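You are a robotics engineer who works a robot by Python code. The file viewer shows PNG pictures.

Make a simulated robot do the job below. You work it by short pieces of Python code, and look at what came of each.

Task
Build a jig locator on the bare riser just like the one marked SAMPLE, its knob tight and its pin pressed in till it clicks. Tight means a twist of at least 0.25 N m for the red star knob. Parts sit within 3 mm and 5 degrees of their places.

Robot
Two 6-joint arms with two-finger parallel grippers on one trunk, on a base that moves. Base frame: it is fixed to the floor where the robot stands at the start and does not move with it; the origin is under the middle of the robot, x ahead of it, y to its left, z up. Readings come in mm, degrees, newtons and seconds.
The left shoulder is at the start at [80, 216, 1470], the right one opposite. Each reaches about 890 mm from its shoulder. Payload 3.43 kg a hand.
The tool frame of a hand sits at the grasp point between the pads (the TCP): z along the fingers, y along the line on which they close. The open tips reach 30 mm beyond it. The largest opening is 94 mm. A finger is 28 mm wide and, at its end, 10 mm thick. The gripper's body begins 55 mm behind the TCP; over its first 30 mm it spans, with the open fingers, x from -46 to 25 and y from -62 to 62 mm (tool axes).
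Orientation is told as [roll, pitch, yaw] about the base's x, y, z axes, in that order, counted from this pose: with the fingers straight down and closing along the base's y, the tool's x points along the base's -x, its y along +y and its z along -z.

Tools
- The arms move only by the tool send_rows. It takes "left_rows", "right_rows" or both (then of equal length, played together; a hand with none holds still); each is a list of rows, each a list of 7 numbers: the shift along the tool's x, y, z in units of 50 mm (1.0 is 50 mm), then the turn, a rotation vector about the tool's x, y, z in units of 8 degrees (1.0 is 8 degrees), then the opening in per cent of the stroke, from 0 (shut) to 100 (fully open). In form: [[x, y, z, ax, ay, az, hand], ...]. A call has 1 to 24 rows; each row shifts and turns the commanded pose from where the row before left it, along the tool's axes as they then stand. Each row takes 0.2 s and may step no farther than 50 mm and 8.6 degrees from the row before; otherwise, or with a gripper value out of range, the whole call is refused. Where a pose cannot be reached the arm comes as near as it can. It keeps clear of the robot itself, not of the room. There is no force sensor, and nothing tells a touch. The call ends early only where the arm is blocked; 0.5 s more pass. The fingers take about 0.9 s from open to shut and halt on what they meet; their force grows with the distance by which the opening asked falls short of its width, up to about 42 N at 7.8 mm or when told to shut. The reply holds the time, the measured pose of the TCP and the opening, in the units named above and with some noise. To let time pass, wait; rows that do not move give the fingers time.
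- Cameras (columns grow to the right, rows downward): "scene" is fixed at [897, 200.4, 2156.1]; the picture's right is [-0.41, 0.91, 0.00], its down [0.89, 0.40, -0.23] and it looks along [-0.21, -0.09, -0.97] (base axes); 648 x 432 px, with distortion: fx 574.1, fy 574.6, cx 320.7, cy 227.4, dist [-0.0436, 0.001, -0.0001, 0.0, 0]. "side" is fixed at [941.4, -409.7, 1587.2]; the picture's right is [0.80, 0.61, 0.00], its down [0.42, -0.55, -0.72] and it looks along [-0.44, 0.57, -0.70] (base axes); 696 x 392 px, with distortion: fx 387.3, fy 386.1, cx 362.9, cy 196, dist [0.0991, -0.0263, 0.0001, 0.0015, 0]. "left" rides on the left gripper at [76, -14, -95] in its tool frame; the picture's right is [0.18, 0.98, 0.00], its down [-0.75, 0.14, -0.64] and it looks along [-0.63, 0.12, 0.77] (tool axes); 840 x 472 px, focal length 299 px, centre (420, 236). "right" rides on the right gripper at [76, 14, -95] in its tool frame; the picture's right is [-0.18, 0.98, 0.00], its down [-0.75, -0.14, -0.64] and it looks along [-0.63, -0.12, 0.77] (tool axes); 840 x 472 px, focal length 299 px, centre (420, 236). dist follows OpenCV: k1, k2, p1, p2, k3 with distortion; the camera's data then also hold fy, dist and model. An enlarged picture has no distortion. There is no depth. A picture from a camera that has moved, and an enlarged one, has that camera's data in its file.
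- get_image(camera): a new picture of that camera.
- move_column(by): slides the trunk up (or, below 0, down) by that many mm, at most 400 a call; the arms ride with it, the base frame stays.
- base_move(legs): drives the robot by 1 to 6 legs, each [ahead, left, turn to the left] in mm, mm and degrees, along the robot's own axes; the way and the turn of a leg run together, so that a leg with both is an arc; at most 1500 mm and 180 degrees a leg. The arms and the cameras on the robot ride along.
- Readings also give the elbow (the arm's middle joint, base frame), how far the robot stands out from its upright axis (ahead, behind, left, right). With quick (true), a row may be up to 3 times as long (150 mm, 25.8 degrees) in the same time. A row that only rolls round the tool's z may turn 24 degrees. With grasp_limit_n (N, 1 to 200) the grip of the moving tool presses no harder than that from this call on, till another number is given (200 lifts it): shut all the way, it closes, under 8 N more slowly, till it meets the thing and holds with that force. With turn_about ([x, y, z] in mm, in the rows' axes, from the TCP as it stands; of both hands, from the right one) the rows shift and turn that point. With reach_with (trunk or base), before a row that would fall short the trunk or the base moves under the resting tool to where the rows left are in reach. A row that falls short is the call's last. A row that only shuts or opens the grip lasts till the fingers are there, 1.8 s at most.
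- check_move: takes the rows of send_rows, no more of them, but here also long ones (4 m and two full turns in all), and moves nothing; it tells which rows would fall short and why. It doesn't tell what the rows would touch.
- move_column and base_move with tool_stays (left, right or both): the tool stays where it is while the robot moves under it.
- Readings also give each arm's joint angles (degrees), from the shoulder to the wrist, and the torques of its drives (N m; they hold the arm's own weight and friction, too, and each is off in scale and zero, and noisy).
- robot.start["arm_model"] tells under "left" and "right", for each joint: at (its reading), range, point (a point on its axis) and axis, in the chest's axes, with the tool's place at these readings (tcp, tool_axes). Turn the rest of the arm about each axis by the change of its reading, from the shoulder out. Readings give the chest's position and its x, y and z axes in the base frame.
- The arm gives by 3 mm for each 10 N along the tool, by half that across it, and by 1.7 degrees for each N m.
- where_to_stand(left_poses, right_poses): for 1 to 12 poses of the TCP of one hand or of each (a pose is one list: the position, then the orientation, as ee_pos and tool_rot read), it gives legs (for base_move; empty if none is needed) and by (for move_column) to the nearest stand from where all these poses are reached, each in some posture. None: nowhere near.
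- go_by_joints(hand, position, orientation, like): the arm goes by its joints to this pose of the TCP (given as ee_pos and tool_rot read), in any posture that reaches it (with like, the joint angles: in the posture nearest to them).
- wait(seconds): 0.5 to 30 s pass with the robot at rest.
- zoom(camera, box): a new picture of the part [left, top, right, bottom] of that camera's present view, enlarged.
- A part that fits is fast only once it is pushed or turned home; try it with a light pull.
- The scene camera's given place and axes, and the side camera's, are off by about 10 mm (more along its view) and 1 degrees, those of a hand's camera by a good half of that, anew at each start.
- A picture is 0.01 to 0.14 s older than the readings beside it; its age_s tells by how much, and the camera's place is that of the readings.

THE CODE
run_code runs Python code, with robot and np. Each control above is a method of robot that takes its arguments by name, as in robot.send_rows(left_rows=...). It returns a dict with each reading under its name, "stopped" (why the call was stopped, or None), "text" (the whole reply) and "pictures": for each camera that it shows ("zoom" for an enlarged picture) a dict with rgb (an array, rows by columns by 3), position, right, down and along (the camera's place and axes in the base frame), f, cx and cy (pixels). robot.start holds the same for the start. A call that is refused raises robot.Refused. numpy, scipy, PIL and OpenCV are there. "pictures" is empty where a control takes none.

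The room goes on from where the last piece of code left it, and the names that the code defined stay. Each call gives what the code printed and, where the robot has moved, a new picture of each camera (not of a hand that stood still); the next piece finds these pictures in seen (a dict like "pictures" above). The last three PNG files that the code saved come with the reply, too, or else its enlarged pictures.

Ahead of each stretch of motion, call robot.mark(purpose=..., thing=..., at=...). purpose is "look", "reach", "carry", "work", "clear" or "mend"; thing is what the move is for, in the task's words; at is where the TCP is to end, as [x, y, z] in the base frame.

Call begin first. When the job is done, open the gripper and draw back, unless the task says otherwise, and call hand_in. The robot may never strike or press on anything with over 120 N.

Request:
begin()

```text
The code runs in /workdir/runs/start0.
t: 0.0
left_ee_pos: [606.1, 229.7, 998.6]
left_tool_rot: [0.0, 0.0, 0.0]
left_grip_width: 93.7
left_joint angles: [1.4, 29.2, 0.0, 73.6, 0.0, -102.7, -1.4]
left_joint torques: [-0.31, 22.91, 0.76, 10.15, -0.08, -0.09, 0.16]
left_elbow: [289.6, 222.0, 1170.5]
right_ee_pos: [422.9, -182.9, 1000.6]
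right_tool_rot: [0.1, 0.0, 0.0]
right_grip_width: 94.2
right_joint angles: [-5.3, 0.4, 0.0, 114.0, 0.0, -114.4, 5.3]
right_joint torques: [0.74, 11.65, 0.75, 7.07, -0.04, -0.2, -0.13]
right_elbow: [118.0, -212.7, 1106.9]
trunk travel left (down, up): [-801.0, 39.0]
robot x, y, heading: [0.8, 1.1, -0.1]
stands out: [653.0, 332.0, 305.0, 304.0]
chest position: [-0.0, 0.2, 1469.8]
chest axes: [[1.0, 0.0, -0.0002], [0.0, 1.0, 0.0], [0.0002, 0.0, 1.0]]
at 0 s; pictures: scene, right, left, side
```

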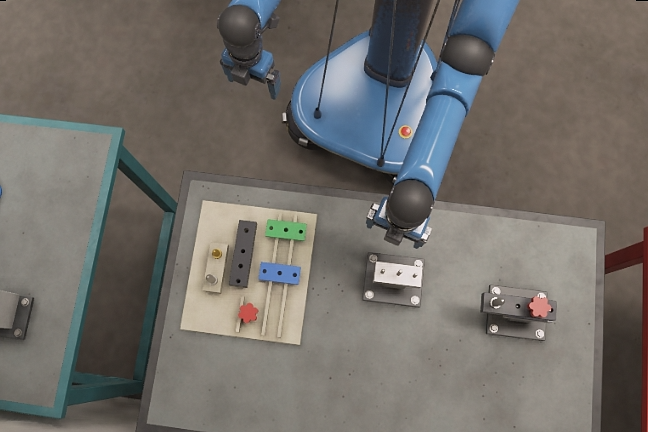

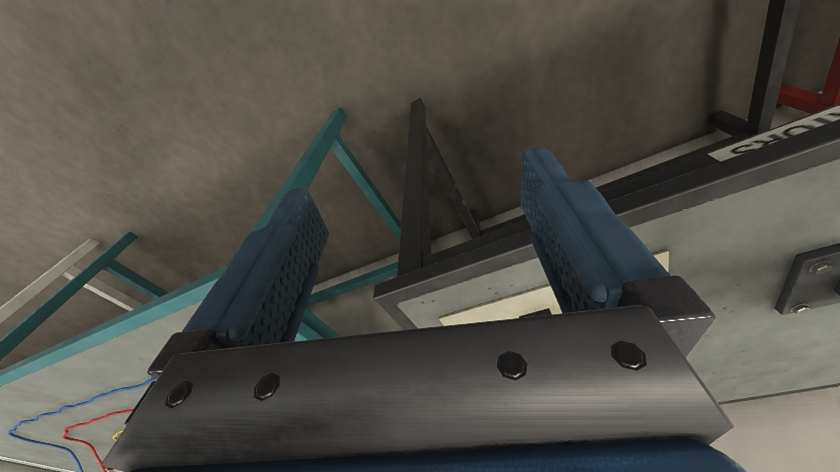

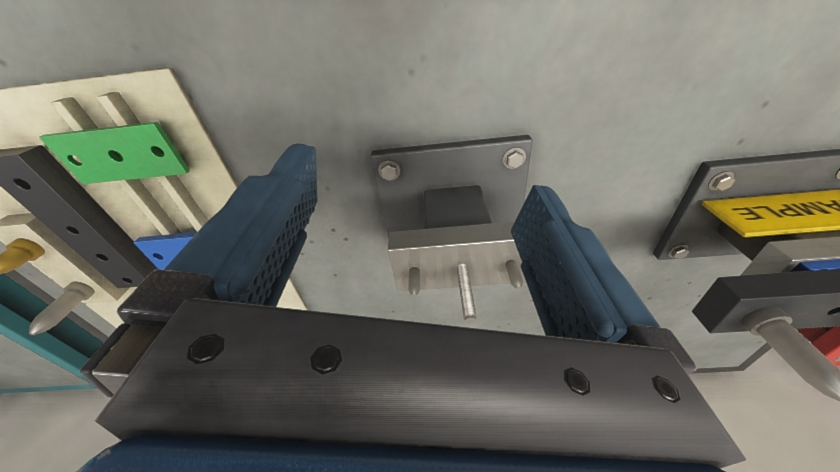

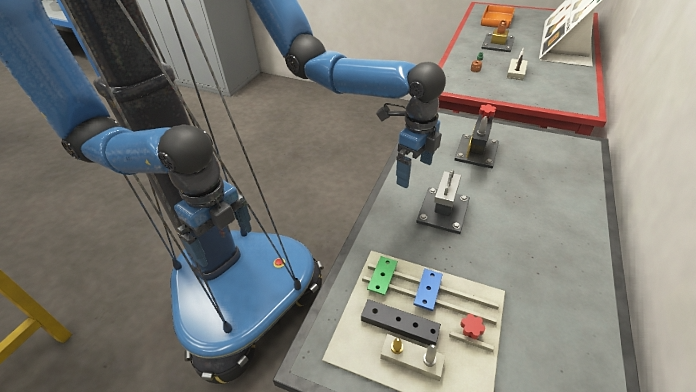

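```python
from PIL import Image
import json
print({k:(v if k not in('pictures',) else None) for k,v in robot.start.items()})
def save(p,name):
    Image.fromarray(p['rgb']).save(name)
Z={}
def zm(cam,box,name):
    r=robot.zoom(camera=cam,box=box)
    p=r['pictures']['zoom']; Z[name]=p; save(p,name+'.png')
    print(name,p['rgb'].shape,{k:v for k,v in p.items() if k!='rgb'})
    return p
zm('scene',[465,270,575,350],'sc_sample')
zm('scene',[175,195,330,350],'sc_kit')
zm('side',[440,95,520,175],'sd_sample')
```

```text
{'stopped': None, 'text': 't: 0.0\nleft_ee_pos: [606.1, 229.7, 998.6]\nleft_tool_rot: [0.0, 0.0, 0.0]\nleft_grip_width: 93.7\nleft_joint angles: [1.4, 29.2, 0.0, 73.6, 0.0, -102.7, -1.4]\nleft_joint torques: [-0.31, 22.91, 0.76, 10.15, -0.08, -0.09, 0.16]\nleft_elbow: [289.6, 222.0, 1170.5]\nright_ee_pos: [422.9, -182.9, 1000.6]\nright_tool_rot: [0.1, 0.0, 0.0]\nright_grip_width: 94.2\nright_joint angles: [-5.3, 0.4, 0.0, 114.0, 0.0, -114.4, 5.3]\nright_joint torques: [0.74, 11.65, 0.75, 7.07, -0.04, -0.2, -0.13]\nright_elbow: [118.0, -212.7, 1106.9]\ntrunk travel left (down, up): [-801.0, 39.0]\nrobot x, y, heading: [0.8, 1.1, -0.1]\nstands out: [653.0, 332.0, 305.0, 304.0]\nchest position: [-0.0, 0.2, 1469.8]\nchest axes: [[1.0, 0.0, -0.0002], [0.0, 1.0, 0.0], [0.0002, 0.0, 1.0]]', 't': 0.0, 'left_ee_pos': [606.1, 229.7, 998.6], 'left_tool_rot': [0.0, 0.0, 0.0], 'left_grip_width': 93.7, 'left_joint angles': [1.4, 29.2, 0.0, 73.6, 0.0, -102.7, -1.4], 'left_joint torques': [-0.31, 22.91, 0.76, 10.15, -0.08, -0.09, 0.16], 'left_elbow': [289.6, 222.0, 1170.5], 'right_ee_pos': [422.9, -182.9, 1000.6], 'right_tool_rot': [0.1, 0.0, 0.0], 'right_grip_width': 94.2, 'right_joint angles': [-5.3, 0.4, 0.0, 114.0, 0.0, -114.4, 5.3], 'right_joint torques': [0.74, 11.65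, 0.75, 7.07, -0.04, -0.2, -0.13], 'right_elbow': [118.0, -212.7, 1106.9], 'trunk travel left (down, up)': [-801.0, 39.0], 'robot x, y, heading': [0.8, 1.1, -0.1], 'stands out': [653.0, 332.0, 305.0, 304.0], 'chest position': [-0.0, 0.2, 1469.8], 'chest axes': [[1.0, 0.0, -0.0002], [0.0, 1.0, 0.0], [0.0002, 0.0, 1.0]], 'pictures': None, 'arm_model': {'left': {'at': [1.38, 29.16, 0.0, 73.57, 0.0, -102.73, -1.36], 'range': [[-107.0, 107.0], [-66.0, 124.0], [0.0, 0.0], [2.0, 147.0], [-164.0, 164.0], [-115.0, 115.0], [-172.0, 172.0]], 'point': [[79.6, 215.6, 102.1], [79.7, 215.6, 0.2], [132.6, 216.9, -94.7], [288.6, 220.6, -298.2], [395.8, 223.2, -311.9], [606.4, 228.3, -264.2], [606.4, 228.3, -334.2]], 'axis': [[-0.0002, 0.0, 1.0], [0.024, -0.9997, 0.0], [0.0, 0.0, 0.0], [0.024, -0.9997, 0.0], [-0.9751, -0.0234, -0.2206], [0.024, -0.9997, 0.0], [-0.0003, 0.0, 1.0]], 'slides': [False, False, False, False, False, False, False], 'tcp': [606.5, 228.3, -469.2], 'tool_axes': [[-1.0, -0.0003, -0.0003], [-0.0003, 1.0, 0.0], [0.0003, 0.0, -1.0]]}, 'right': {'at': [-5.3, 0.38, 0.0, 114.04, 0.0, -114.41, 5.3], 'range': [[-107.0, 107.0], [-66.0, 124.0], [0.0, 0.0], [2.0, 147.0], [-164.0, 164.0], [-115.0, 115.0], [-172.0, 172.0]], 'point': [[79.6, -215.6, 102.1], [79.7, -215.6, 0.2], [80.4, -215.6, -108.5], [119.0, -212.0, -362.0], [226.3, -202.0, -353.6], [422.1, -183.9, -264.3], [422.1, -183.9, -334.3]], 'axis': [[0.0002, 0.0, -1.0], [0.0923, -0.9957, 0.0], [0.0, 0.0, 0.0], [0.0923, -0.9957, 0.0], [0.9066, 0.0841, 0.4135], [0.0923, -0.9957, 0.0001], [0.0003, 0.0, -1.0]], 'slides': [False, False, False, False, False, False, False], 'tcp': [422.2, -183.9, -469.3], 'tool_axes': [[-1.0, 0.0001, -0.0003], [0.0001, 1.0, 0.0], [0.0003, 0.0, -1.0]]}}}
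sc_sample (436, 648, 3) {'position': array([ 897. ,  200.4, 2156.1]), 'right': array([-0.4141,  0.9102,  0.    ]), 'down': array([ 0.886 ,  0.4031, -0.2293]), 'along': array([-0.2087, -0.0949, -0.9734]), 'f': 3088.6, 'cx': -756.9, 'cy': -229.9, 'age_s': 0.119}
sc_kit (436, 648, 3) {'position': array([ 897. ,  200.4, 2156.1]), 'right': array([-0.4141,  0.9102,  0.    ]), 'down': array([ 0.886 ,  0.4031, -0.2293]), 'along': array([-0.2087, -0.0949, -0.9734]), 'f': 1609.5, 'cx': 516.1, 'cy': 91.0, 'age_s': 0.119}
sd_sample (390, 696, 3) {'position': array([ 941.4, -409.7, 1587.2]), 'right': array([0.7953, 0.6062, 0.    ]), 'down': array([ 0.4214, -0.5528, -0.7189]), 'along': array([-0.4358,  0.5717, -0.6951]), 'f': 1896.8, 'cx': -217.0, 'cy': 490.9, 'age_s': 0.116}
at 0 s; pictures: sc_sample.png, sc_kit.png, sd_sample.png
```

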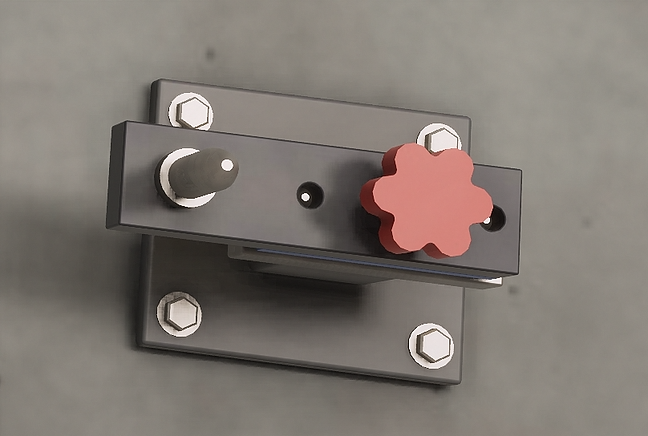

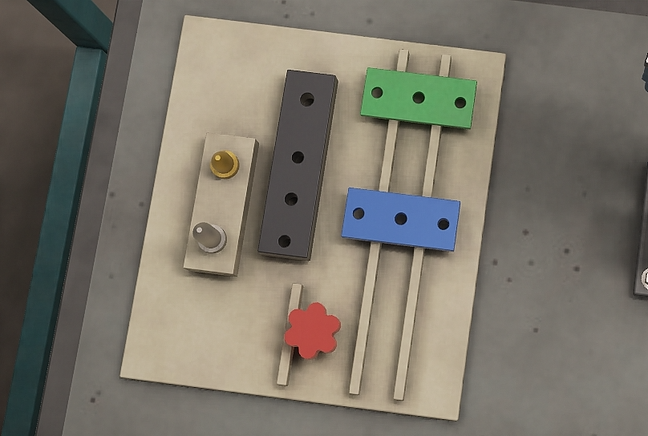

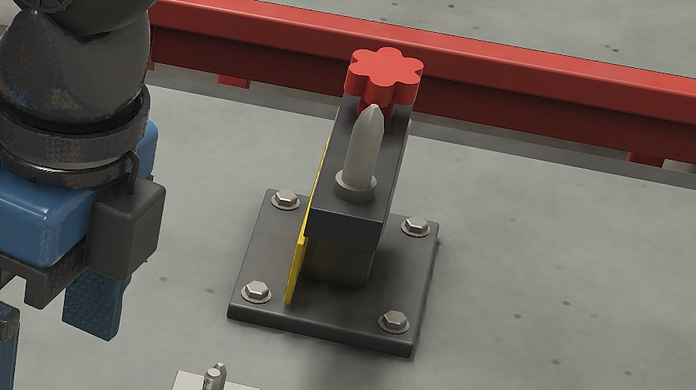

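```python
zm('left',[640,130,840,400],'l_sample')
zm('side',[345,240,515,392],'sd_kit')
zm('side',[405,160,485,240],'sd_riser')
```

```text
l_sample (472, 840, 3) {'position': array([ 529.1,  213.5, 1095.9]), 'right': array([-0.1839,  0.9829,  0.0017]), 'down': array([0.7548, 0.1401, 0.6409]), 'along': array([ 0.6297,  0.1191, -0.7676]), 'f': 522.9, 'cx': 105.8, 'cy': 185.3, 'age_s': 0.135}
sd_kit (390, 696, 3) {'position': array([ 941.4, -409.7, 1587.2]), 'right': array([0.7953, 0.6062, 0.    ]), 'down': array([ 0.4214, -0.5528, -0.7189]), 'along': array([-0.4358,  0.5717, -0.6951]), 'f': 1014.0, 'cx': 175.5, 'cy': -113.8, 'age_s': 0.116}
sd_riser (390, 696, 3) {'position': array([ 941.4, -409.7, 1587.2]), 'right': array([0.7953, 0.6062, 0.    ]), 'down': array([ 0.4214, -0.5528, -0.7189]), 'along': array([-0.4358,  0.5717, -0.6951]), 'f': 1885.6, 'cx': -48.2, 'cy': 175.2, 'age_s': 0.116}
at 0 s; pictures: l_sample.png, sd_kit.png, sd_riser.png
```

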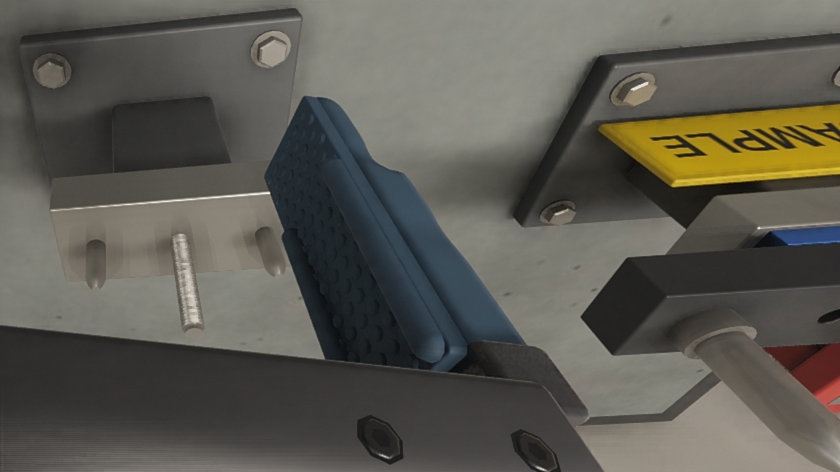

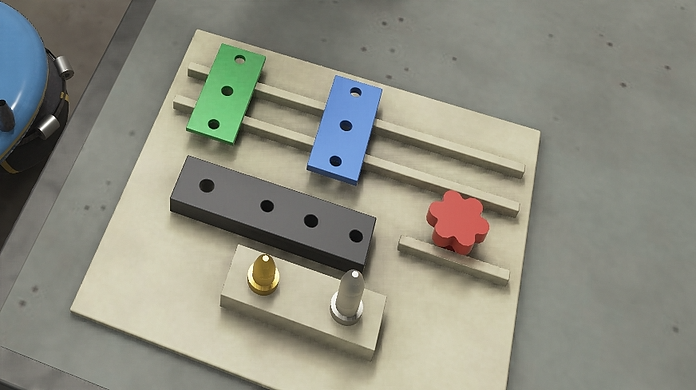

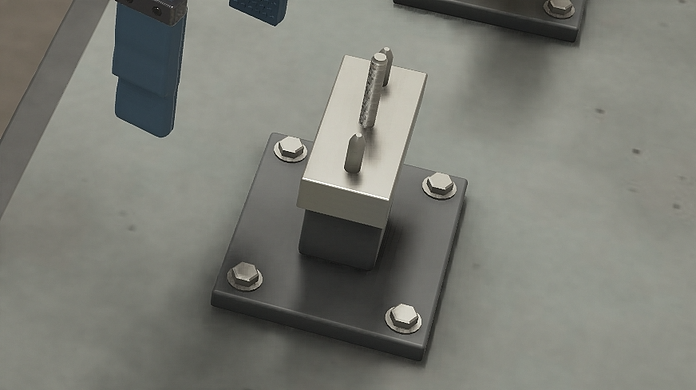

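```python
zm('scene',[345,240,445,315],'sc_riser')
zm('left',[350,120,560,340],'l_riser')
zm('left',[0,80,240,350],'l_kit')
```

```text
sc_riser (436, 648, 3) {'position': array([ 897. ,  200.4, 2156.1]), 'right': array([-0.4141,  0.9102,  0.    ]), 'down': array([ 0.886 ,  0.4031, -0.2293]), 'along': array([-0.2087, -0.0949, -0.9734]), 'f': 3330.2, 'cx': -108.2, 'cy': -73.3, 'age_s': 0.119}
l_riser (472, 840, 3) {'position': array([ 529.1,  213.5, 1095.9]), 'right': array([-0.1839,  0.9829,  0.0017]), 'down': array([0.7548, 0.1401, 0.6409]), 'along': array([ 0.6297,  0.1191, -0.7676]), 'f': 641.7, 'cx': 344.9, 'cy': 248.9, 'age_s': 0.135}
l_kit (472, 840, 3) {'position': array([ 529.1,  213.5, 1095.9]), 'right': array([-0.1839,  0.9829,  0.0017]), 'down': array([0.7548, 0.1401, 0.6409]), 'along': array([ 0.6297,  0.1191, -0.7676]), 'f': 522.9, 'cx': 734.2, 'cy': 272.7, 'age_s': 0.135}
at 0 s; pictures: sc_riser.png, l_riser.png, l_kit.png
```

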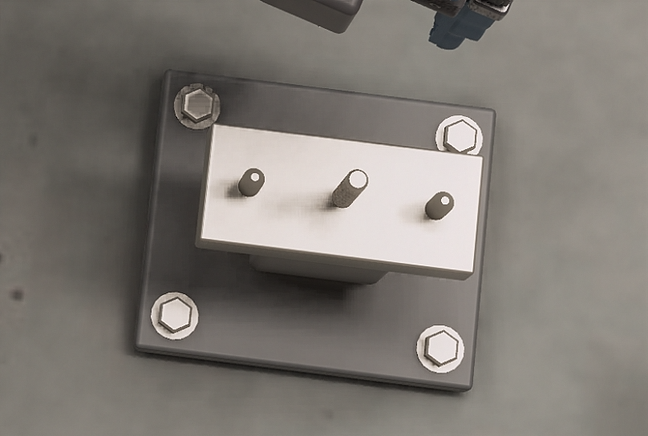

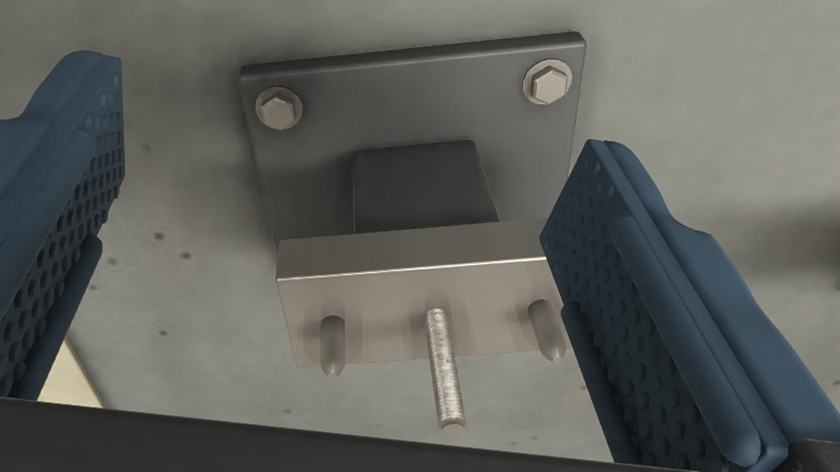

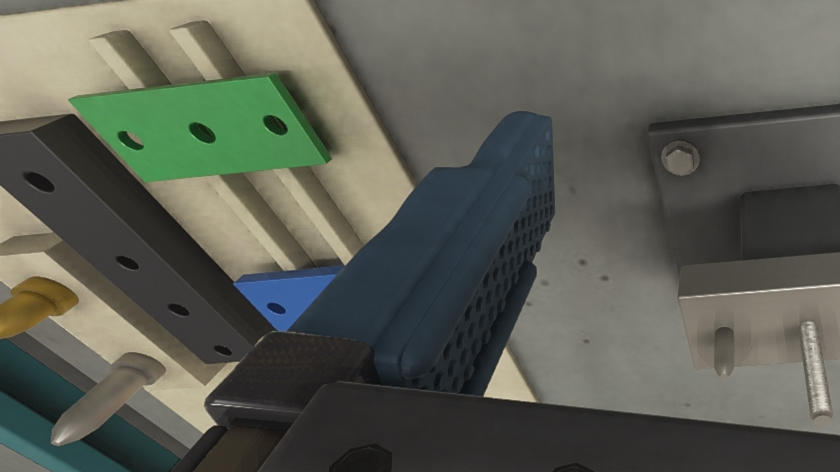

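```python
zm('left',[730,230,840,300],'l_sample2')
zm('scene',[495,300,565,335],'sc_sample2')
zm('side',[462,100,506,152],'sd_sample2')
```

```text
l_sample2 (472, 840, 3) {'position': array([ 529.1,  213.5, 1095.9]), 'right': array([-0.1839,  0.9829,  0.0017]), 'down': array([0.7548, 0.1401, 0.6409]), 'along': array([ 0.6297,  0.1191, -0.7676]), 'f': 2016.8, 'cx': -1992.0, 'cy': 40.5, 'age_s': 0.135}
sc_sample2 (436, 648, 3) {'position': array([ 897. ,  200.4, 2156.1]), 'right': array([-0.4141,  0.9102,  0.    ]), 'down': array([ 0.886 ,  0.4031, -0.2293]), 'along': array([-0.2087, -0.0949, -0.9734]), 'f': 5199.9, 'cx': -1586.5, 'cy': -603.7, 'age_s': 0.119}
sd_sample2 (390, 696, 3) {'position': array([ 941.4, -409.7, 1587.2]), 'right': array([0.7953, 0.6062, 0.    ]), 'down': array([ 0.4214, -0.5528, -0.7189]), 'along': array([-0.4358,  0.5717, -0.6951]), 'f': 2923.8, 'cx': -553.3, 'cy': 718.0, 'age_s': 0.116}
at 0 s; pictures: l_sample2.png, sc_sample2.png, sd_sample2.png
```

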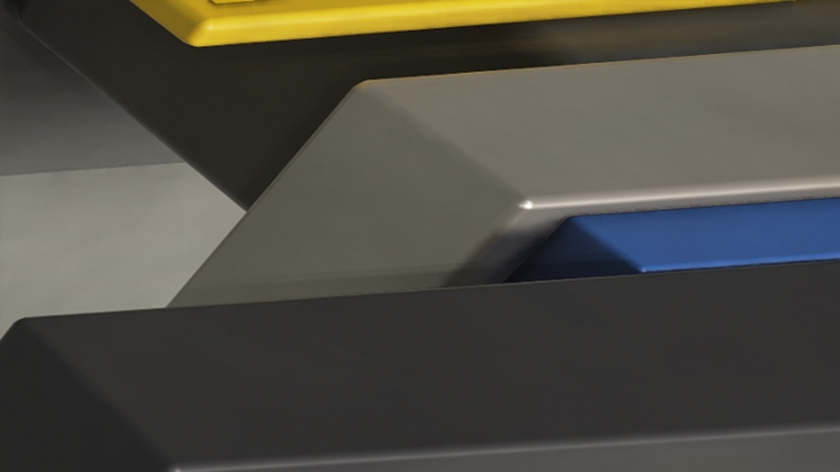

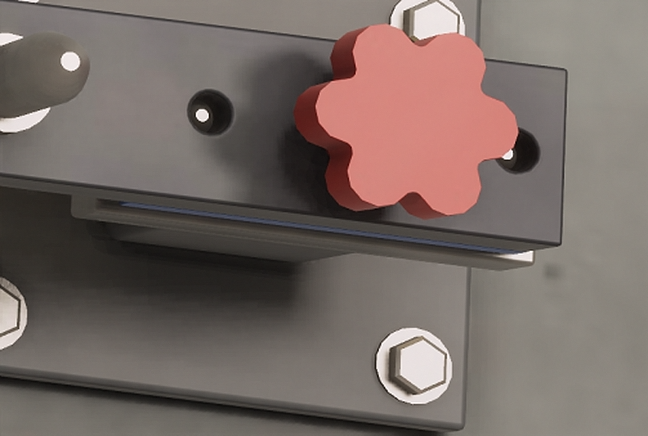

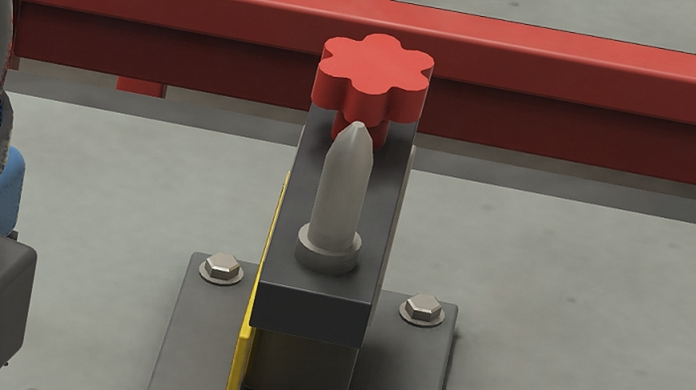

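```python
np.set_printoptions(precision=1,suppress=True,linewidth=150)
def ray(p,uv):
    d=np.array(p['along'])+np.array(p['right'])*(uv[0]-p['cx'])/p['f']+np.array(p['down'])*(uv[1]-p['cy'])/p['f']
    return np.array(p['position'],float),d/np.linalg.norm(d)
def tri(obs):
    A=np.zeros((3,3));b=np.zeros(3);R=[]
    for n,uv in obs:
        o,d=ray(Z[n] if isinstance(n,str) else n,uv);M=np.eye(3)-np.outer(d,d);A+=M;b+=M@o;R.append((o,M))
    X=np.linalg.solve(A,b)
    return X,[round(float(np.linalg.norm(M@(X-o))),1) for o,M in R]
def onz(n,uv,z):
    o,d=ray(Z[n] if isinstance(n,str) else n,uv);return o+d*(z-o[2])/d[2]
def proj(n,X):
    p=Z[n] if isinstance(n,str) else n
    v=np.array(X)-p['position'];z=v@p['along']
    return np.array([p['cx']+p['f']*(v@p['right'])/z,p['cy']+p['f']*(v@p['down'])/z])
O={
'stud':[('sc_riser',(358,179)),('sd_riser',(380,58)),('l_riser',(453,426))],
'dowA':[('sc_riser',(255,177)),('sd_riser',(358,134)),('l_riser',(333,374))],
'dowB':[('sc_riser',(445,200)),('sd_riser',(386,49)),('l_riser',(558,359))],
'bolt00':[('sc_riser',(198,104)),('sd_riser',(245,270)),('l_riser',(278,110))],
'bolt01':[('sc_riser',(460,134)),('sd_riser',(291,144)),('l_riser',(551,83))],
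'bolt10':[('sc_riser',(175,314)),('sd_riser',(404,313))],
'bolt11':[('sc_riser',(442,348)),('sd_riser',(439,179))],
'top00':[('sc_riser',(213,124)),('sd_riser',(301,179)),('l_riser',(277,279))],
'top10':[('sc_riser',(201,239)),('sd_riser',(391,200)),('l_riser',(297,367))],
'top01':[('sc_riser',(482,157)),('sd_riser',(345,55))],
'top11':[('sc_riser',(473,273)),('sd_riser',(427,72))],
'g0':[('sc_kit',(377,92)),('sd_kit',(213,124)),('l_kit',(131,140))],
'g1':[('sc_kit',(418,97)),('sd_kit',(227,91)),('l_kit',(202,132))],
'g2':[('sc_kit',(460,102)),('sd_kit',(240,59)),('l_kit',(275,125))],
'b0':[('sc_kit',(358,213)),('sd_kit',(335,161)),('l_kit',(276,308))],
'b1':[('sc_kit',(401,218)),('sd_kit',(346,125))],
'b2':[('sc_kit',(443,224)),('sd_kit',(356,92))],
'k0':[('sc_kit',(307,99)),('sd_kit',(207,185)),('l_kit',(39,182))],
'k1':[('sc_kit',(297,157)),('sd_kit',(267,206)),('l_kit',(127,263))],
'k2':[('sc_kit',(291,199)),('sd_kit',(311,221)),('l_kit',(178,310))],
'k3':[('sc_kit',(284,241)),('sd_kit',(356,236)),('l_kit',(223,350))],
'pinS':[('sc_kit',(199,230)),('sd_kit',(355,273)),('l_kit',(56,441))],
'pinG':[('sc_kit',(219,158)),('sd_kit',(266,257))],
'knob':[('sc_kit',(313,331)),('sd_kit',(458,218))],
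'smp_pin':[('sc_sample',(227,165)),('sd_sample',(374,106))],
'smp_knob':[('sc_sample',(432,199)),('sd_sample',(386,66))],
'mat00':[('sc_kit',(185,16)),('sd_kit',(71,311))],
'mat01':[('sc_kit',(505,53)),('sd_kit',(197,30))],
'mat11':[('sc_kit',(458,419)),('sd_kit',(540,131))],
}
for k,o in O.items():
    print(k,*tri(o), tri(o[:2])[0])
```

```text
stud [672.8 273.8 990.1] [10.5, 9.7, 2.5] [671.4 276.7 986.9]
dowA [682.5 241.1 968.9] [9.8, 9.4, 2.4] [681.2 243.9 965.4]
dowB [662.9 306.6 968.7] [10.7, 9.5, 2.6] [661.1 309.5 965.4]
bolt00 [647.4 212.8 874.1] [9.9, 9.8, 2.7] [646.1 215.8 869.9]
bolt01 [617.5 311.1 873.3] [11.4, 10.3, 2.7] [615.9 313.8 870.5]
bolt10 [725.6 239.8 869.1] [9.9, 9.9] [725.6 239.8 869.1]
bolt11 [695.2 338.5 870.3] [9.9, 9.9] [695.2 338.5 870.3]
top00 [666.7 220.  946.3] [9.9, 9.4, 2.3] [665.  223.  941.5]
top10 [708.1 232.5 946.6] [10.5, 10.1, 2.6] [706.9 235.6 942.6]
top01 [636.3 318.  942.9] [10.1, 10.1] [636.3 318.  942.9]
top11 [677.5 330.8 943.8] [10.0, 10.0] [677.5 330.8 943.8]
g0 [679.6 -27.7 879. ] [8.6, 9.1, 2.1] [677.9 -25.9 871.6]
g1 [669.8   4.8 879. ] [8.9, 9.5, 2.1] [668.4   6.7 872.7]
g2 [660.   37.8 879.7] [9.2, 9.6, 2.0] [658.4  39.9 873.5]
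b0 [776.    1.  882.1] [8.9, 9.5, 2.4] [775.4   3.2 875.4]
b1 [765.2  36.6 876.2] [9.2, 9.2] [765.2  36.6 876.2]
b2 [755.7  69.3 876.2] [9.2, 9.2] [755.7  69.3 876.2]
k0 [708.7 -76.5 882.3] [8.4, 9.3, 2.4] [707.5 -74.9 874.9]
k1 [755.  -63.1 882.2] [8.5, 9.3, 2.4] [754.2 -61.4 875.1]
k2 [787.8 -53.1 882.1] [8.7, 9.5, 2.8] [787.2 -51.  874.3]
k3 [820.4 -43.3 881.9] [8.8, 9.5, 2.7] [820.2 -41.2 875. ]
pinS [842.2 -95.4 936.8] [7.5, 9.1, 3.1] [842.6 -93.7 931.5]
pinG [ 783.9 -110.4  908.3] [8.1, 8.1] [ 783.9 -110.4  908.3]
knob [875.   12.3 884.9] [8.7, 8.7] [875.   12.3 884.9]
smp_pin [ 651.9  479.4 1028.2] [10.6, 10.6] [ 651.9  479.4 1028.2]
smp_knob [ 627.7  558.4 1005.8] [11.1, 11.1] [ 627.7  558.4 1005.8]
mat00 [ 680.7 -205.5  849. ] [7.7, 7.7] [ 680.7 -205.5  849. ]
mat01 [601.5  54.4 854.7] [9.4, 9.4] [601.5  54.4 854.7]
mat11 [890.5 142.8 855.2] [10.3, 10.3] [890.5 142.8 855.2]
at 0 s; pictures: none, as the robot has not moved
```

```python
for i in range(6):
    r=robot.get_image(camera='right')
    p=r['pictures']['right']
    print(r.get('t'),r.get('right_ee_pos'),r.get('right_tool_rot'),r.get('right_joint angles'),r.get('right_joint torques'),p['position'],p['along'].round(4).tolist(),p['right'].round(4).tolist())
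print(r['text'])
zm('side',[380,105,460,195],'sd_lg')
zm('side',[165,175,265,275],'sd_rg')
zm('scene',[205,30,305,105],'sc_rg')
```

```text
None None None None None [ 346.2 -170.4 1094.5] [0.6301, -0.1182, -0.7674] [0.1845, 0.9829, 0.0001]
None None None None None [ 346.2 -170.4 1094.5] [0.6301, -0.1182, -0.7674] [0.1845, 0.9829, 0.0001]
None None None None None [ 346.2 -170.4 1094.5] [0.6301, -0.1182, -0.7674] [0.1845, 0.9829, 0.0001]
None None None None None [ 346.2 -170.4 1094.5] [0.6301, -0.1182, -0.7674] [0.1845, 0.9829, 0.0001]
None None None None None [ 346.2 -170.4 1094.5] [0.6301, -0.1182, -0.7674] [0.1845, 0.9829, 0.0001]
None None None None None [ 346.2 -170.4 1094.5] [0.6301, -0.1182, -0.7674] [0.1845, 0.9829, 0.0001]
taken
sd_lg (390, 696, 3) {'position': array([ 941.4, -409.7, 1587.2]), 'right': array([0.8, 0.6, 0. ]), 'down': array([ 0.4, -0.6, -0.7]), 'along': array([-0.4,  0.6, -0.7]), 'f': 1681.1, 'cx': 102.0, 'cy': 393.9, 'age_s': 0.116}
sd_rg (390, 696, 3) {'position': array([ 941.4, -409.7, 1587.2]), 'right': array([0.8, 0.6, 0. ]), 'down': array([ 0.4, -0.6, -0.7]), 'along': array([-0.4,  0.6, -0.7]), 'f': 1516.6, 'cx': 917.3, 'cy': 82.0, 'age_s': 0.116}
sc_rg (436, 648, 3) {'position': array([ 897. ,  200.4, 2156.1]), 'right': array([-0.4,  0.9,  0. ]), 'down': array([ 0.9,  0.4, -0.2]), 'along': array([-0.2, -0.1, -1. ]), 'f': 3292.9, 'cx': 702.9, 'cy': 1139.0, 'age_s': 0.119}
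at 0 s; pictures: sd_lg.png, sd_rg.png, sc_rg.png
```

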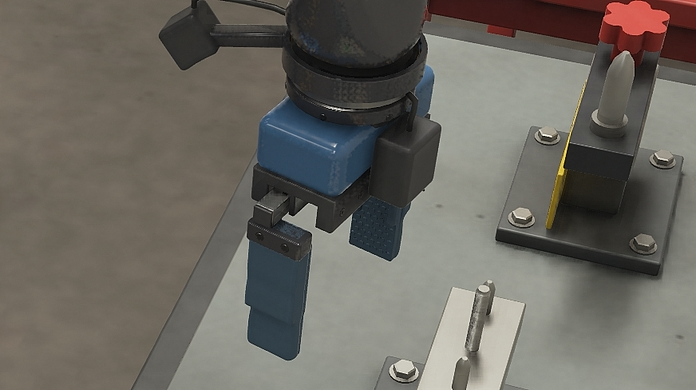

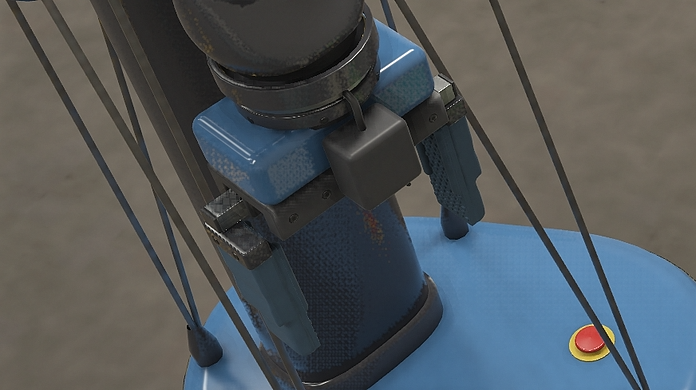

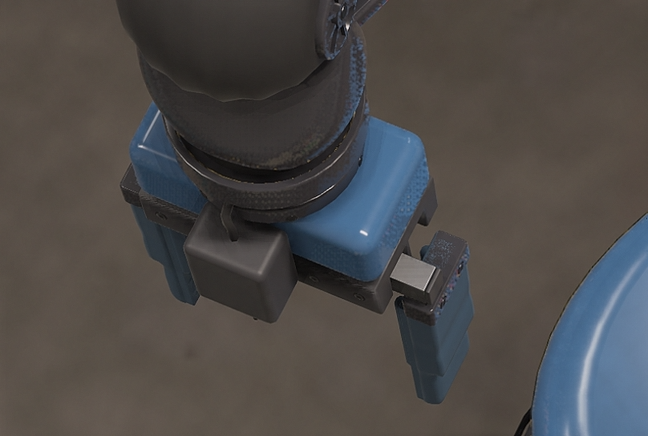

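```python
import cv2
from scipy.spatial.transform import Rotation as Rot
from scipy.optimize import least_squares
S0=robot.start['pictures']
for k,p in S0.items(): print(k,{a:b for a,b in p.items() if a!='rgb'})
def und(p,uv):
    if 'dist' not in p: return np.array(uv,float)
    K=np.array([[p['f'],0,p['cx']],[0,p.get('fy',p['f']),p['cy']],[0,0,1]])
    q=cv2.undistortPoints(np.array([[uv]],float),K,np.array(p['dist']))[0,0]
    return np.array([p['cx']+p['f']*q[0],p['cy']+p['f']*q[1]])
for k in S0: Z['s_'+k]=S0[k]
a=onz('s_scene',und(S0['scene'],(184,171)),848);b=onz('s_scene',und(S0['scene'],(604,220)),848)
print(a,b,np.degrees(np.arctan2(-(b-a)[0],(b-a)[1])))
print(onz('s_side',und(S0['side'],(275,381)),848),onz('s_side',und(S0['side'],(606,139)),848))
for uv in [(288,105),(295,140),(340,160),(385,172),(410,170),(318,113),(382,161)]:
    print(uv,onz('s_scene',und(S0['scene'],uv),200))
r=robot.where_to_stand(right_poses=[[766,35,900,0,0,107],[770,-58,895,0,0,17],[875,12,900,0,0,17],[842,-95,920,0,0,17],[672,274,1050,0,0,107],[672,274,975,0,0,107],[696,196,1060,0,0,17]])
print(r['text'])
zm('scene',[90,100,330,260],'sc_edge')
zm('side',[150,210,420,392],'sd_edge')
```

```text
scene {'position': array([ 897. ,  200.4, 2156.1]), 'right': array([-0.4,  0.9,  0. ]), 'down': array([ 0.9,  0.4, -0.2]), 'along': array([-0.2, -0.1, -1. ]), 'f': 574.1, 'cx': 320.7, 'cy': 227.4, 'fy': 574.6, 'dist': array([-0.,  0., -0.,  0.,  0.]), 'model': 'radial', 'age_s': 0.119}
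right {'position': array([ 346.2, -170.4, 1094.5]), 'right': array([0.2, 1. , 0. ]), 'down': array([ 0.8, -0.1,  0.6]), 'along': array([ 0.6, -0.1, -0.8]), 'f': 299.1, 'cx': 420.0, 'cy': 236.0, 'age_s': 0.136}
left {'position': array([ 529.1,  213.5, 1095.9]), 'right': array([-0.2,  1. ,  0. ]), 'down': array([0.8, 0.1, 0.6]), 'along': array([ 0.6,  0.1, -0.8]), 'f': 299.1, 'cx': 420.0, 'cy': 236.0, 'age_s': 0.135}
side {'position': array([ 941.4, -409.7, 1587.2]), 'right': array([0.8, 0.6, 0. ]), 'down': array([ 0.4, -0.6, -0.7]), 'along': array([-0.4,  0.6, -0.7]), 'f': 387.3, 'cx': 362.9, 'cy': 196.0, 'fy': 386.1, 'dist': array([ 0.1, -0. ,  0. ,  0. ,  0. ]), 'model': 'radial', 'age_s': 0.116}
[ 625.9 -283.8  848. ] [321.7 677.5 848. ] 17.563067322372653
[ 643.8 -281.8  848. ] [923.3 859.2 848. ]
(288, 105) [ 105.2 -292.4  200. ]
(295, 140) [ 219.5 -210.4  200. ]
(340, 160) [222.  -30.2 200. ]
(385, 172) [196.6 135.1 200. ]
(410, 170) [152.3 213.9 200. ]
(318, 113) [  88.5 -178.3  200. ]
(382, 161) [162.7 109.  200. ]
legs: None
by: None
sc_edge (436, 648, 3) {'position': array([ 897. ,  200.4, 2156.1]), 'right': array([-0.4,  0.9,  0. ]), 'down': array([ 0.9,  0.4, -0.2]), 'along': array([-0.2, -0.1, -1. ]), 'f': 1536.2, 'cx': 623.0, 'cy': 346.0, 'age_s': 0.119}
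sd_edge (390, 696, 3) {'position': array([ 941.4, -409.7, 1587.2]), 'right': array([0.8, 0.6, 0. ]), 'down': array([ 0.4, -0.6, -0.7]), 'along': array([-0.4,  0.6, -0.7]), 'f': 846.9, 'cx': 513.0, 'cy': -30.0, 'age_s': 0.116}
at 0 s; pictures: scene, side, sc_edge.png, sd_edge.png
```

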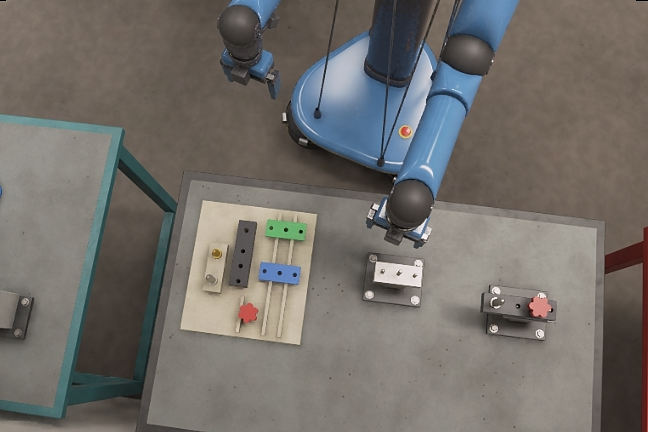

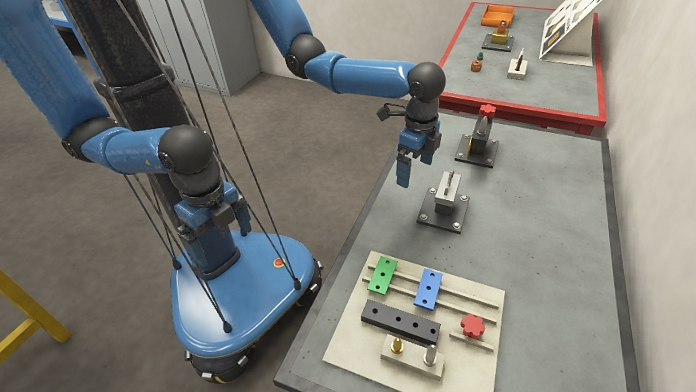

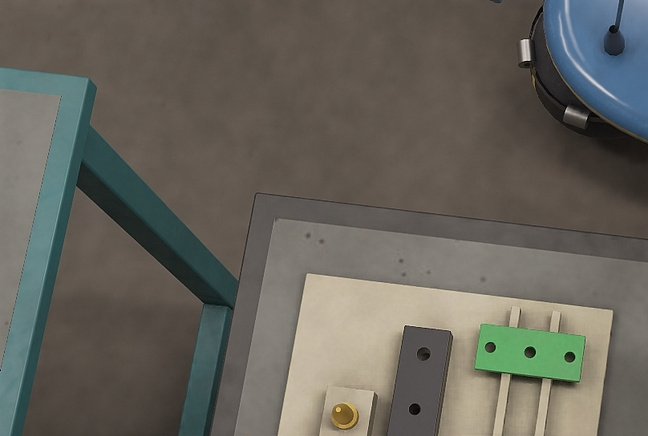

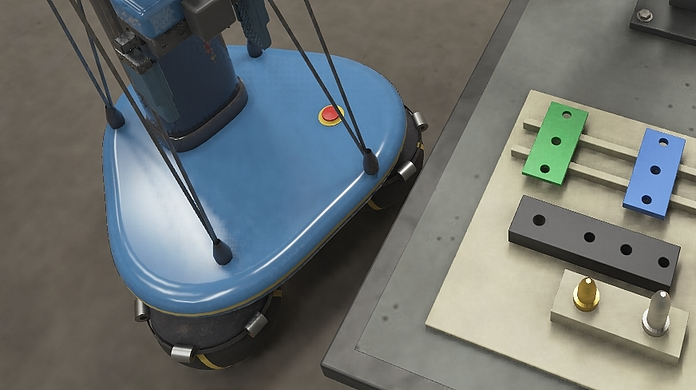

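```python
AM=robot.start['arm_model']
R0=np.array([[-1,0,0],[0,1,0],[0,0,-1.]])
def Rtool(rpy): return Rot.from_euler('xyz',rpy,degrees=True).as_matrix()@R0
def rpy_of(R): return Rot.from_matrix(R@R0.T).as_euler('xyz',degrees=True)
def fk(side,q):
    m=AM[side];R=np.eye(3);t=np.zeros(3)
    for i in range(7):
        ax=np.array(m['axis'][i]);
        if np.linalg.norm(ax)<.5: continue
        Ri=Rot.from_rotvec(ax/np.linalg.norm(ax)*np.radians(q[i]-m['at'][i])).as_matrix();p=np.array(m['point'][i])
        t=t+R@(p-Ri@p);R=R@Ri
    return R@np.array(m['tcp'])+t,R@np.array(m['tool_axes']).T
# planar model for tool-down
m=AM['right'];P=np.array(m['point'])
L1=np.linalg.norm(P[3]-P[1]);L2=np.linalg.norm(P[5]-P[3]);print(L1,L2)
a1_0=np.degrees(np.arctan2(np.hypot(*(P[3]-P[1])[:2]),-(P[3]-P[1])[2]))-m['at'][1]
a2_0=np.degrees(np.arctan2(np.hypot(*(P[5]-P[3])[:2]),-(P[5]-P[3])[2]))-m['at'][1]-m['at'][3]
print(a1_0,a2_0)
def ikdown(r,dz):
    d=np.hypot(r,dz)
    if d>=L1+L2: return None
    b=np.degrees(np.arccos((d*d-L1*L1-L2*L2)/(2*L1*L2)))
    a=np.degrees(np.arctan2(r,-dz))-np.degrees(np.arctan2(L2*np.sin(np.radians(b)),L1+L2*np.cos(np.radians(b))))
    q2=a-a1_0;q4=a+b-a2_0-q2
    return q2,q4,-(q2+q4)
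print(ikdown(527,-264.4))
TH=17.3
U=np.array([np.cos(np.radians(TH)),np.sin(np.radians(TH)),0]);V=np.array([-U[1],U[0],0]);Zv=np.array([0,0,1.])
def uvz(X): return np.array([X@U,X@V,X[2]])
def xyz(u,v,z): return u*U+v*V+z*Zv
pts=[(766,35,897),(766,35,960),(780,-55,888),(780,-55,960),(875,12,890),(875,12,960),(842,-95,915),(842,-95,980),(672,274,1050),(672,274,972),(696,196,1055),(696,196,1005)]
res=[]
for side,sy in(('right',-215.6),('left',215.6)):
  best=[]
  for su in range(100,420,10):
    for sv in range(-600,200,10):
      s=xyz(su,sv,0)
      for S in range(1250,1510,10):
        mg=1e9
        for p in pts:
            r=np.hypot(p[0]-s[0],p[1]-s[1]);dz=p[2]+205-S
            q=ikdown(r,dz)
            if q is None: mg=-99;break
            mg=min(mg,115+q[2],(q[1]-15)/3)
            if mg<0:break
        if mg>0:best.append((round(mg,1),su,sv,S))
  break
best.sort(reverse=True)
for su in range(180,420,20): print(su,[b for b in best if b[1]==su][:4])
```

```text
364.3436427330659 319.6944009519091
5.838296109327766 -6.625473189080822
(np.float64(29.187683343227995), np.float64(73.53527076344051), np.float64(-102.72295410666851))
180 []
200 []
220 []
240 [(np.float64(2.2), 240, -360, 1400), (np.float64(1.9), 240, -370, 1390), (np.float64(1.4), 240, -340, 1410), (np.float64(1.3), 240, -350, 1400)]
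260 [(np.float64(3.9), 260, -360, 1430), (np.float64(3.3), 260, -370, 1420), (np.float64(3.2), 260, -340, 1440), (np.float64(3.0), 260, -350, 1430)]
280 [(np.float64(5.1), 280, -350, 1460), (np.float64(4.9), 280, -370, 1450), (np.float64(4.7), 280, -360, 1460), (np.float64(4.5), 280, -320, 1470)]
300 [(np.float64(6.5), 300, -360, 1480), (np.float64(6.2), 300, -350, 1480), (np.float64(6.2), 300, -370, 1470), (np.float64(6.0), 300, -330, 1490)]
320 [(np.float64(7.6), 320, -350, 1500), (np.float64(7.6), 320, -360, 1500), (np.float64(7.3), 320, -370, 1490), (np.float64(6.9), 320, -340, 1500)]
340 [(np.float64(7.5), 340, -380, 1500), (np.float64(7.3), 340, -370, 1500), (np.float64(6.9), 340, -390, 1490), (np.float64(6.6), 340, -360, 1500)]
360 [(np.float64(7.3), 360, -390, 1500), (np.float64(6.8), 360, -400, 1500), (np.float64(6.5), 360, -380, 1500), (np.float64(6.5), 360, -400, 1490)]
380 [(np.float64(7.4), 380, -410, 1500), (np.float64(6.7), 380, -420, 1490), (np.float64(6.6), 380, -400, 1500), (np.float64(6.0), 380, -430, 1480)]
400 [(np.float64(6.8), 400, -420, 1500), (np.float64(6.6), 400, -430, 1500), (np.float64(6.1), 400, -430, 1490), (np.float64(6.0), 400, -410, 1500)]
at 0 s; pictures: none, as the robot has not moved
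```

```python
zm('scene',[195,215,305,295],'sc_kit2')
zm('side',[355,295,455,385],'sd_kit2')
zm('side',[405,260,505,355],'sd_kit3')
```

```text
sc_kit2 (436, 648, 3) {'position': array([ 897. ,  200.4, 2156.1]), 'right': array([-0.4,  0.9,  0. ]), 'down': array([ 0.9,  0.4, -0.2]), 'along': array([-0.2, -0.1, -1. ]), 'f': 3124.8, 'cx': 709.6, 'cy': 67.7, 'age_s': 0.119}
sd_kit2 (390, 696, 3) {'position': array([ 941.4, -409.7, 1587.2]), 'right': array([0.8, 0.6, 0. ]), 'down': array([ 0.4, -0.6, -0.7]), 'along': array([-0.4,  0.6, -0.7]), 'f': 1725.2, 'cx': 163.0, 'cy': -437.2, 'age_s': 0.116}
sd_kit3 (390, 696, 3) {'position': array([ 941.4, -409.7, 1587.2]), 'right': array([0.8, 0.6, 0. ]), 'down': array([ 0.4, -0.6, -0.7]), 'along': array([-0.4,  0.6, -0.7]), 'f': 1610.1, 'cx': -28.4, 'cy': -262.6, 'age_s': 0.116}
at 0 s; pictures: sc_kit2.png, sd_kit2.png, sd_kit3.png
```

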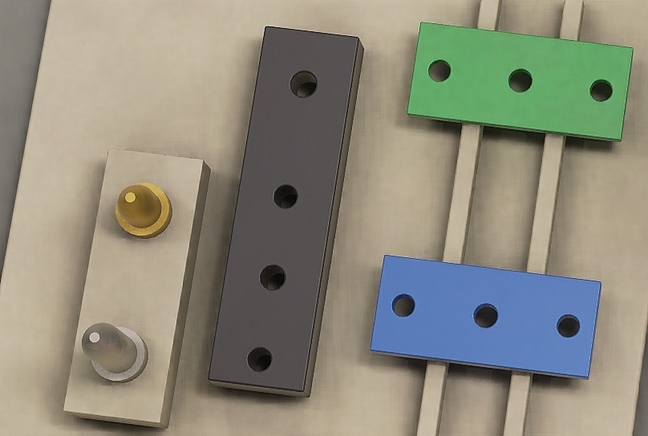

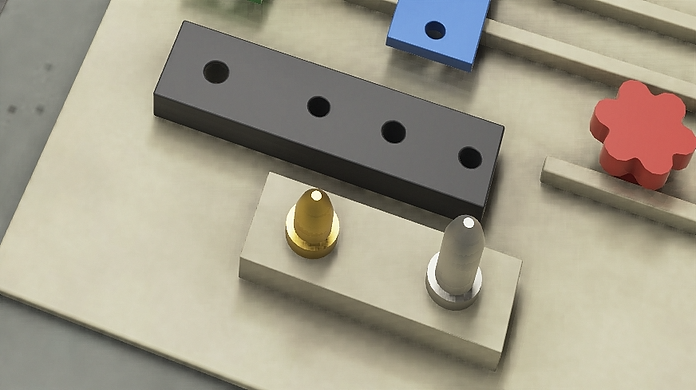

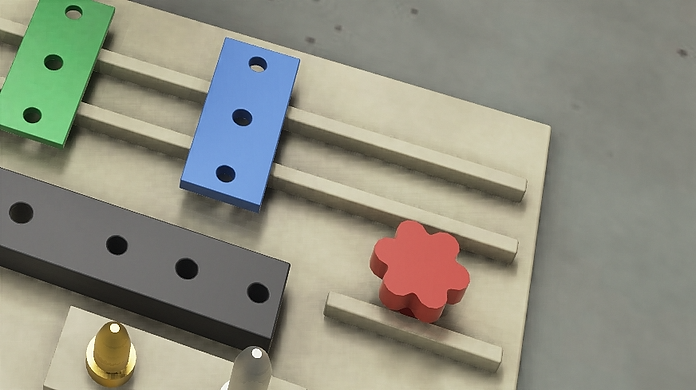

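```python
zm('left',[385,235,535,325],'l_riser2')
zm('left',[0,200,170,345],'l_kit2')
zm('left',[700,270,840,410],'l_sample3')
```

```text
l_riser2 (472, 840, 3) {'position': array([ 529.1,  213.5, 1095.9]), 'right': array([-0.2,  1. ,  0. ]), 'down': array([0.8, 0.1, 0.6]), 'along': array([ 0.6,  0.1, -0.8]), 'f': 1568.7, 'cx': 210.2, 'cy': 5.2, 'age_s': 0.135}
l_kit2 (472, 840, 3) {'position': array([ 529.1,  213.5, 1095.9]), 'right': array([-0.2,  1. ,  0. ]), 'down': array([0.8, 0.1, 0.6]), 'along': array([ 0.6,  0.1, -0.8]), 'f': 973.6, 'cx': 1367.2, 'cy': 117.2, 'age_s': 0.135}
l_sample3 (472, 840, 3) {'position': array([ 529.1,  213.5, 1095.9]), 'right': array([-0.2,  1. ,  0. ]), 'down': array([0.8, 0.1, 0.6]), 'along': array([ 0.6,  0.1, -0.8]), 'f': 1008.4, 'cx': -576.0, 'cy': -114.6, 'age_s': 0.135}
at 0 s; pictures: l_riser2.png, l_kit2.png, l_sample3.png
```

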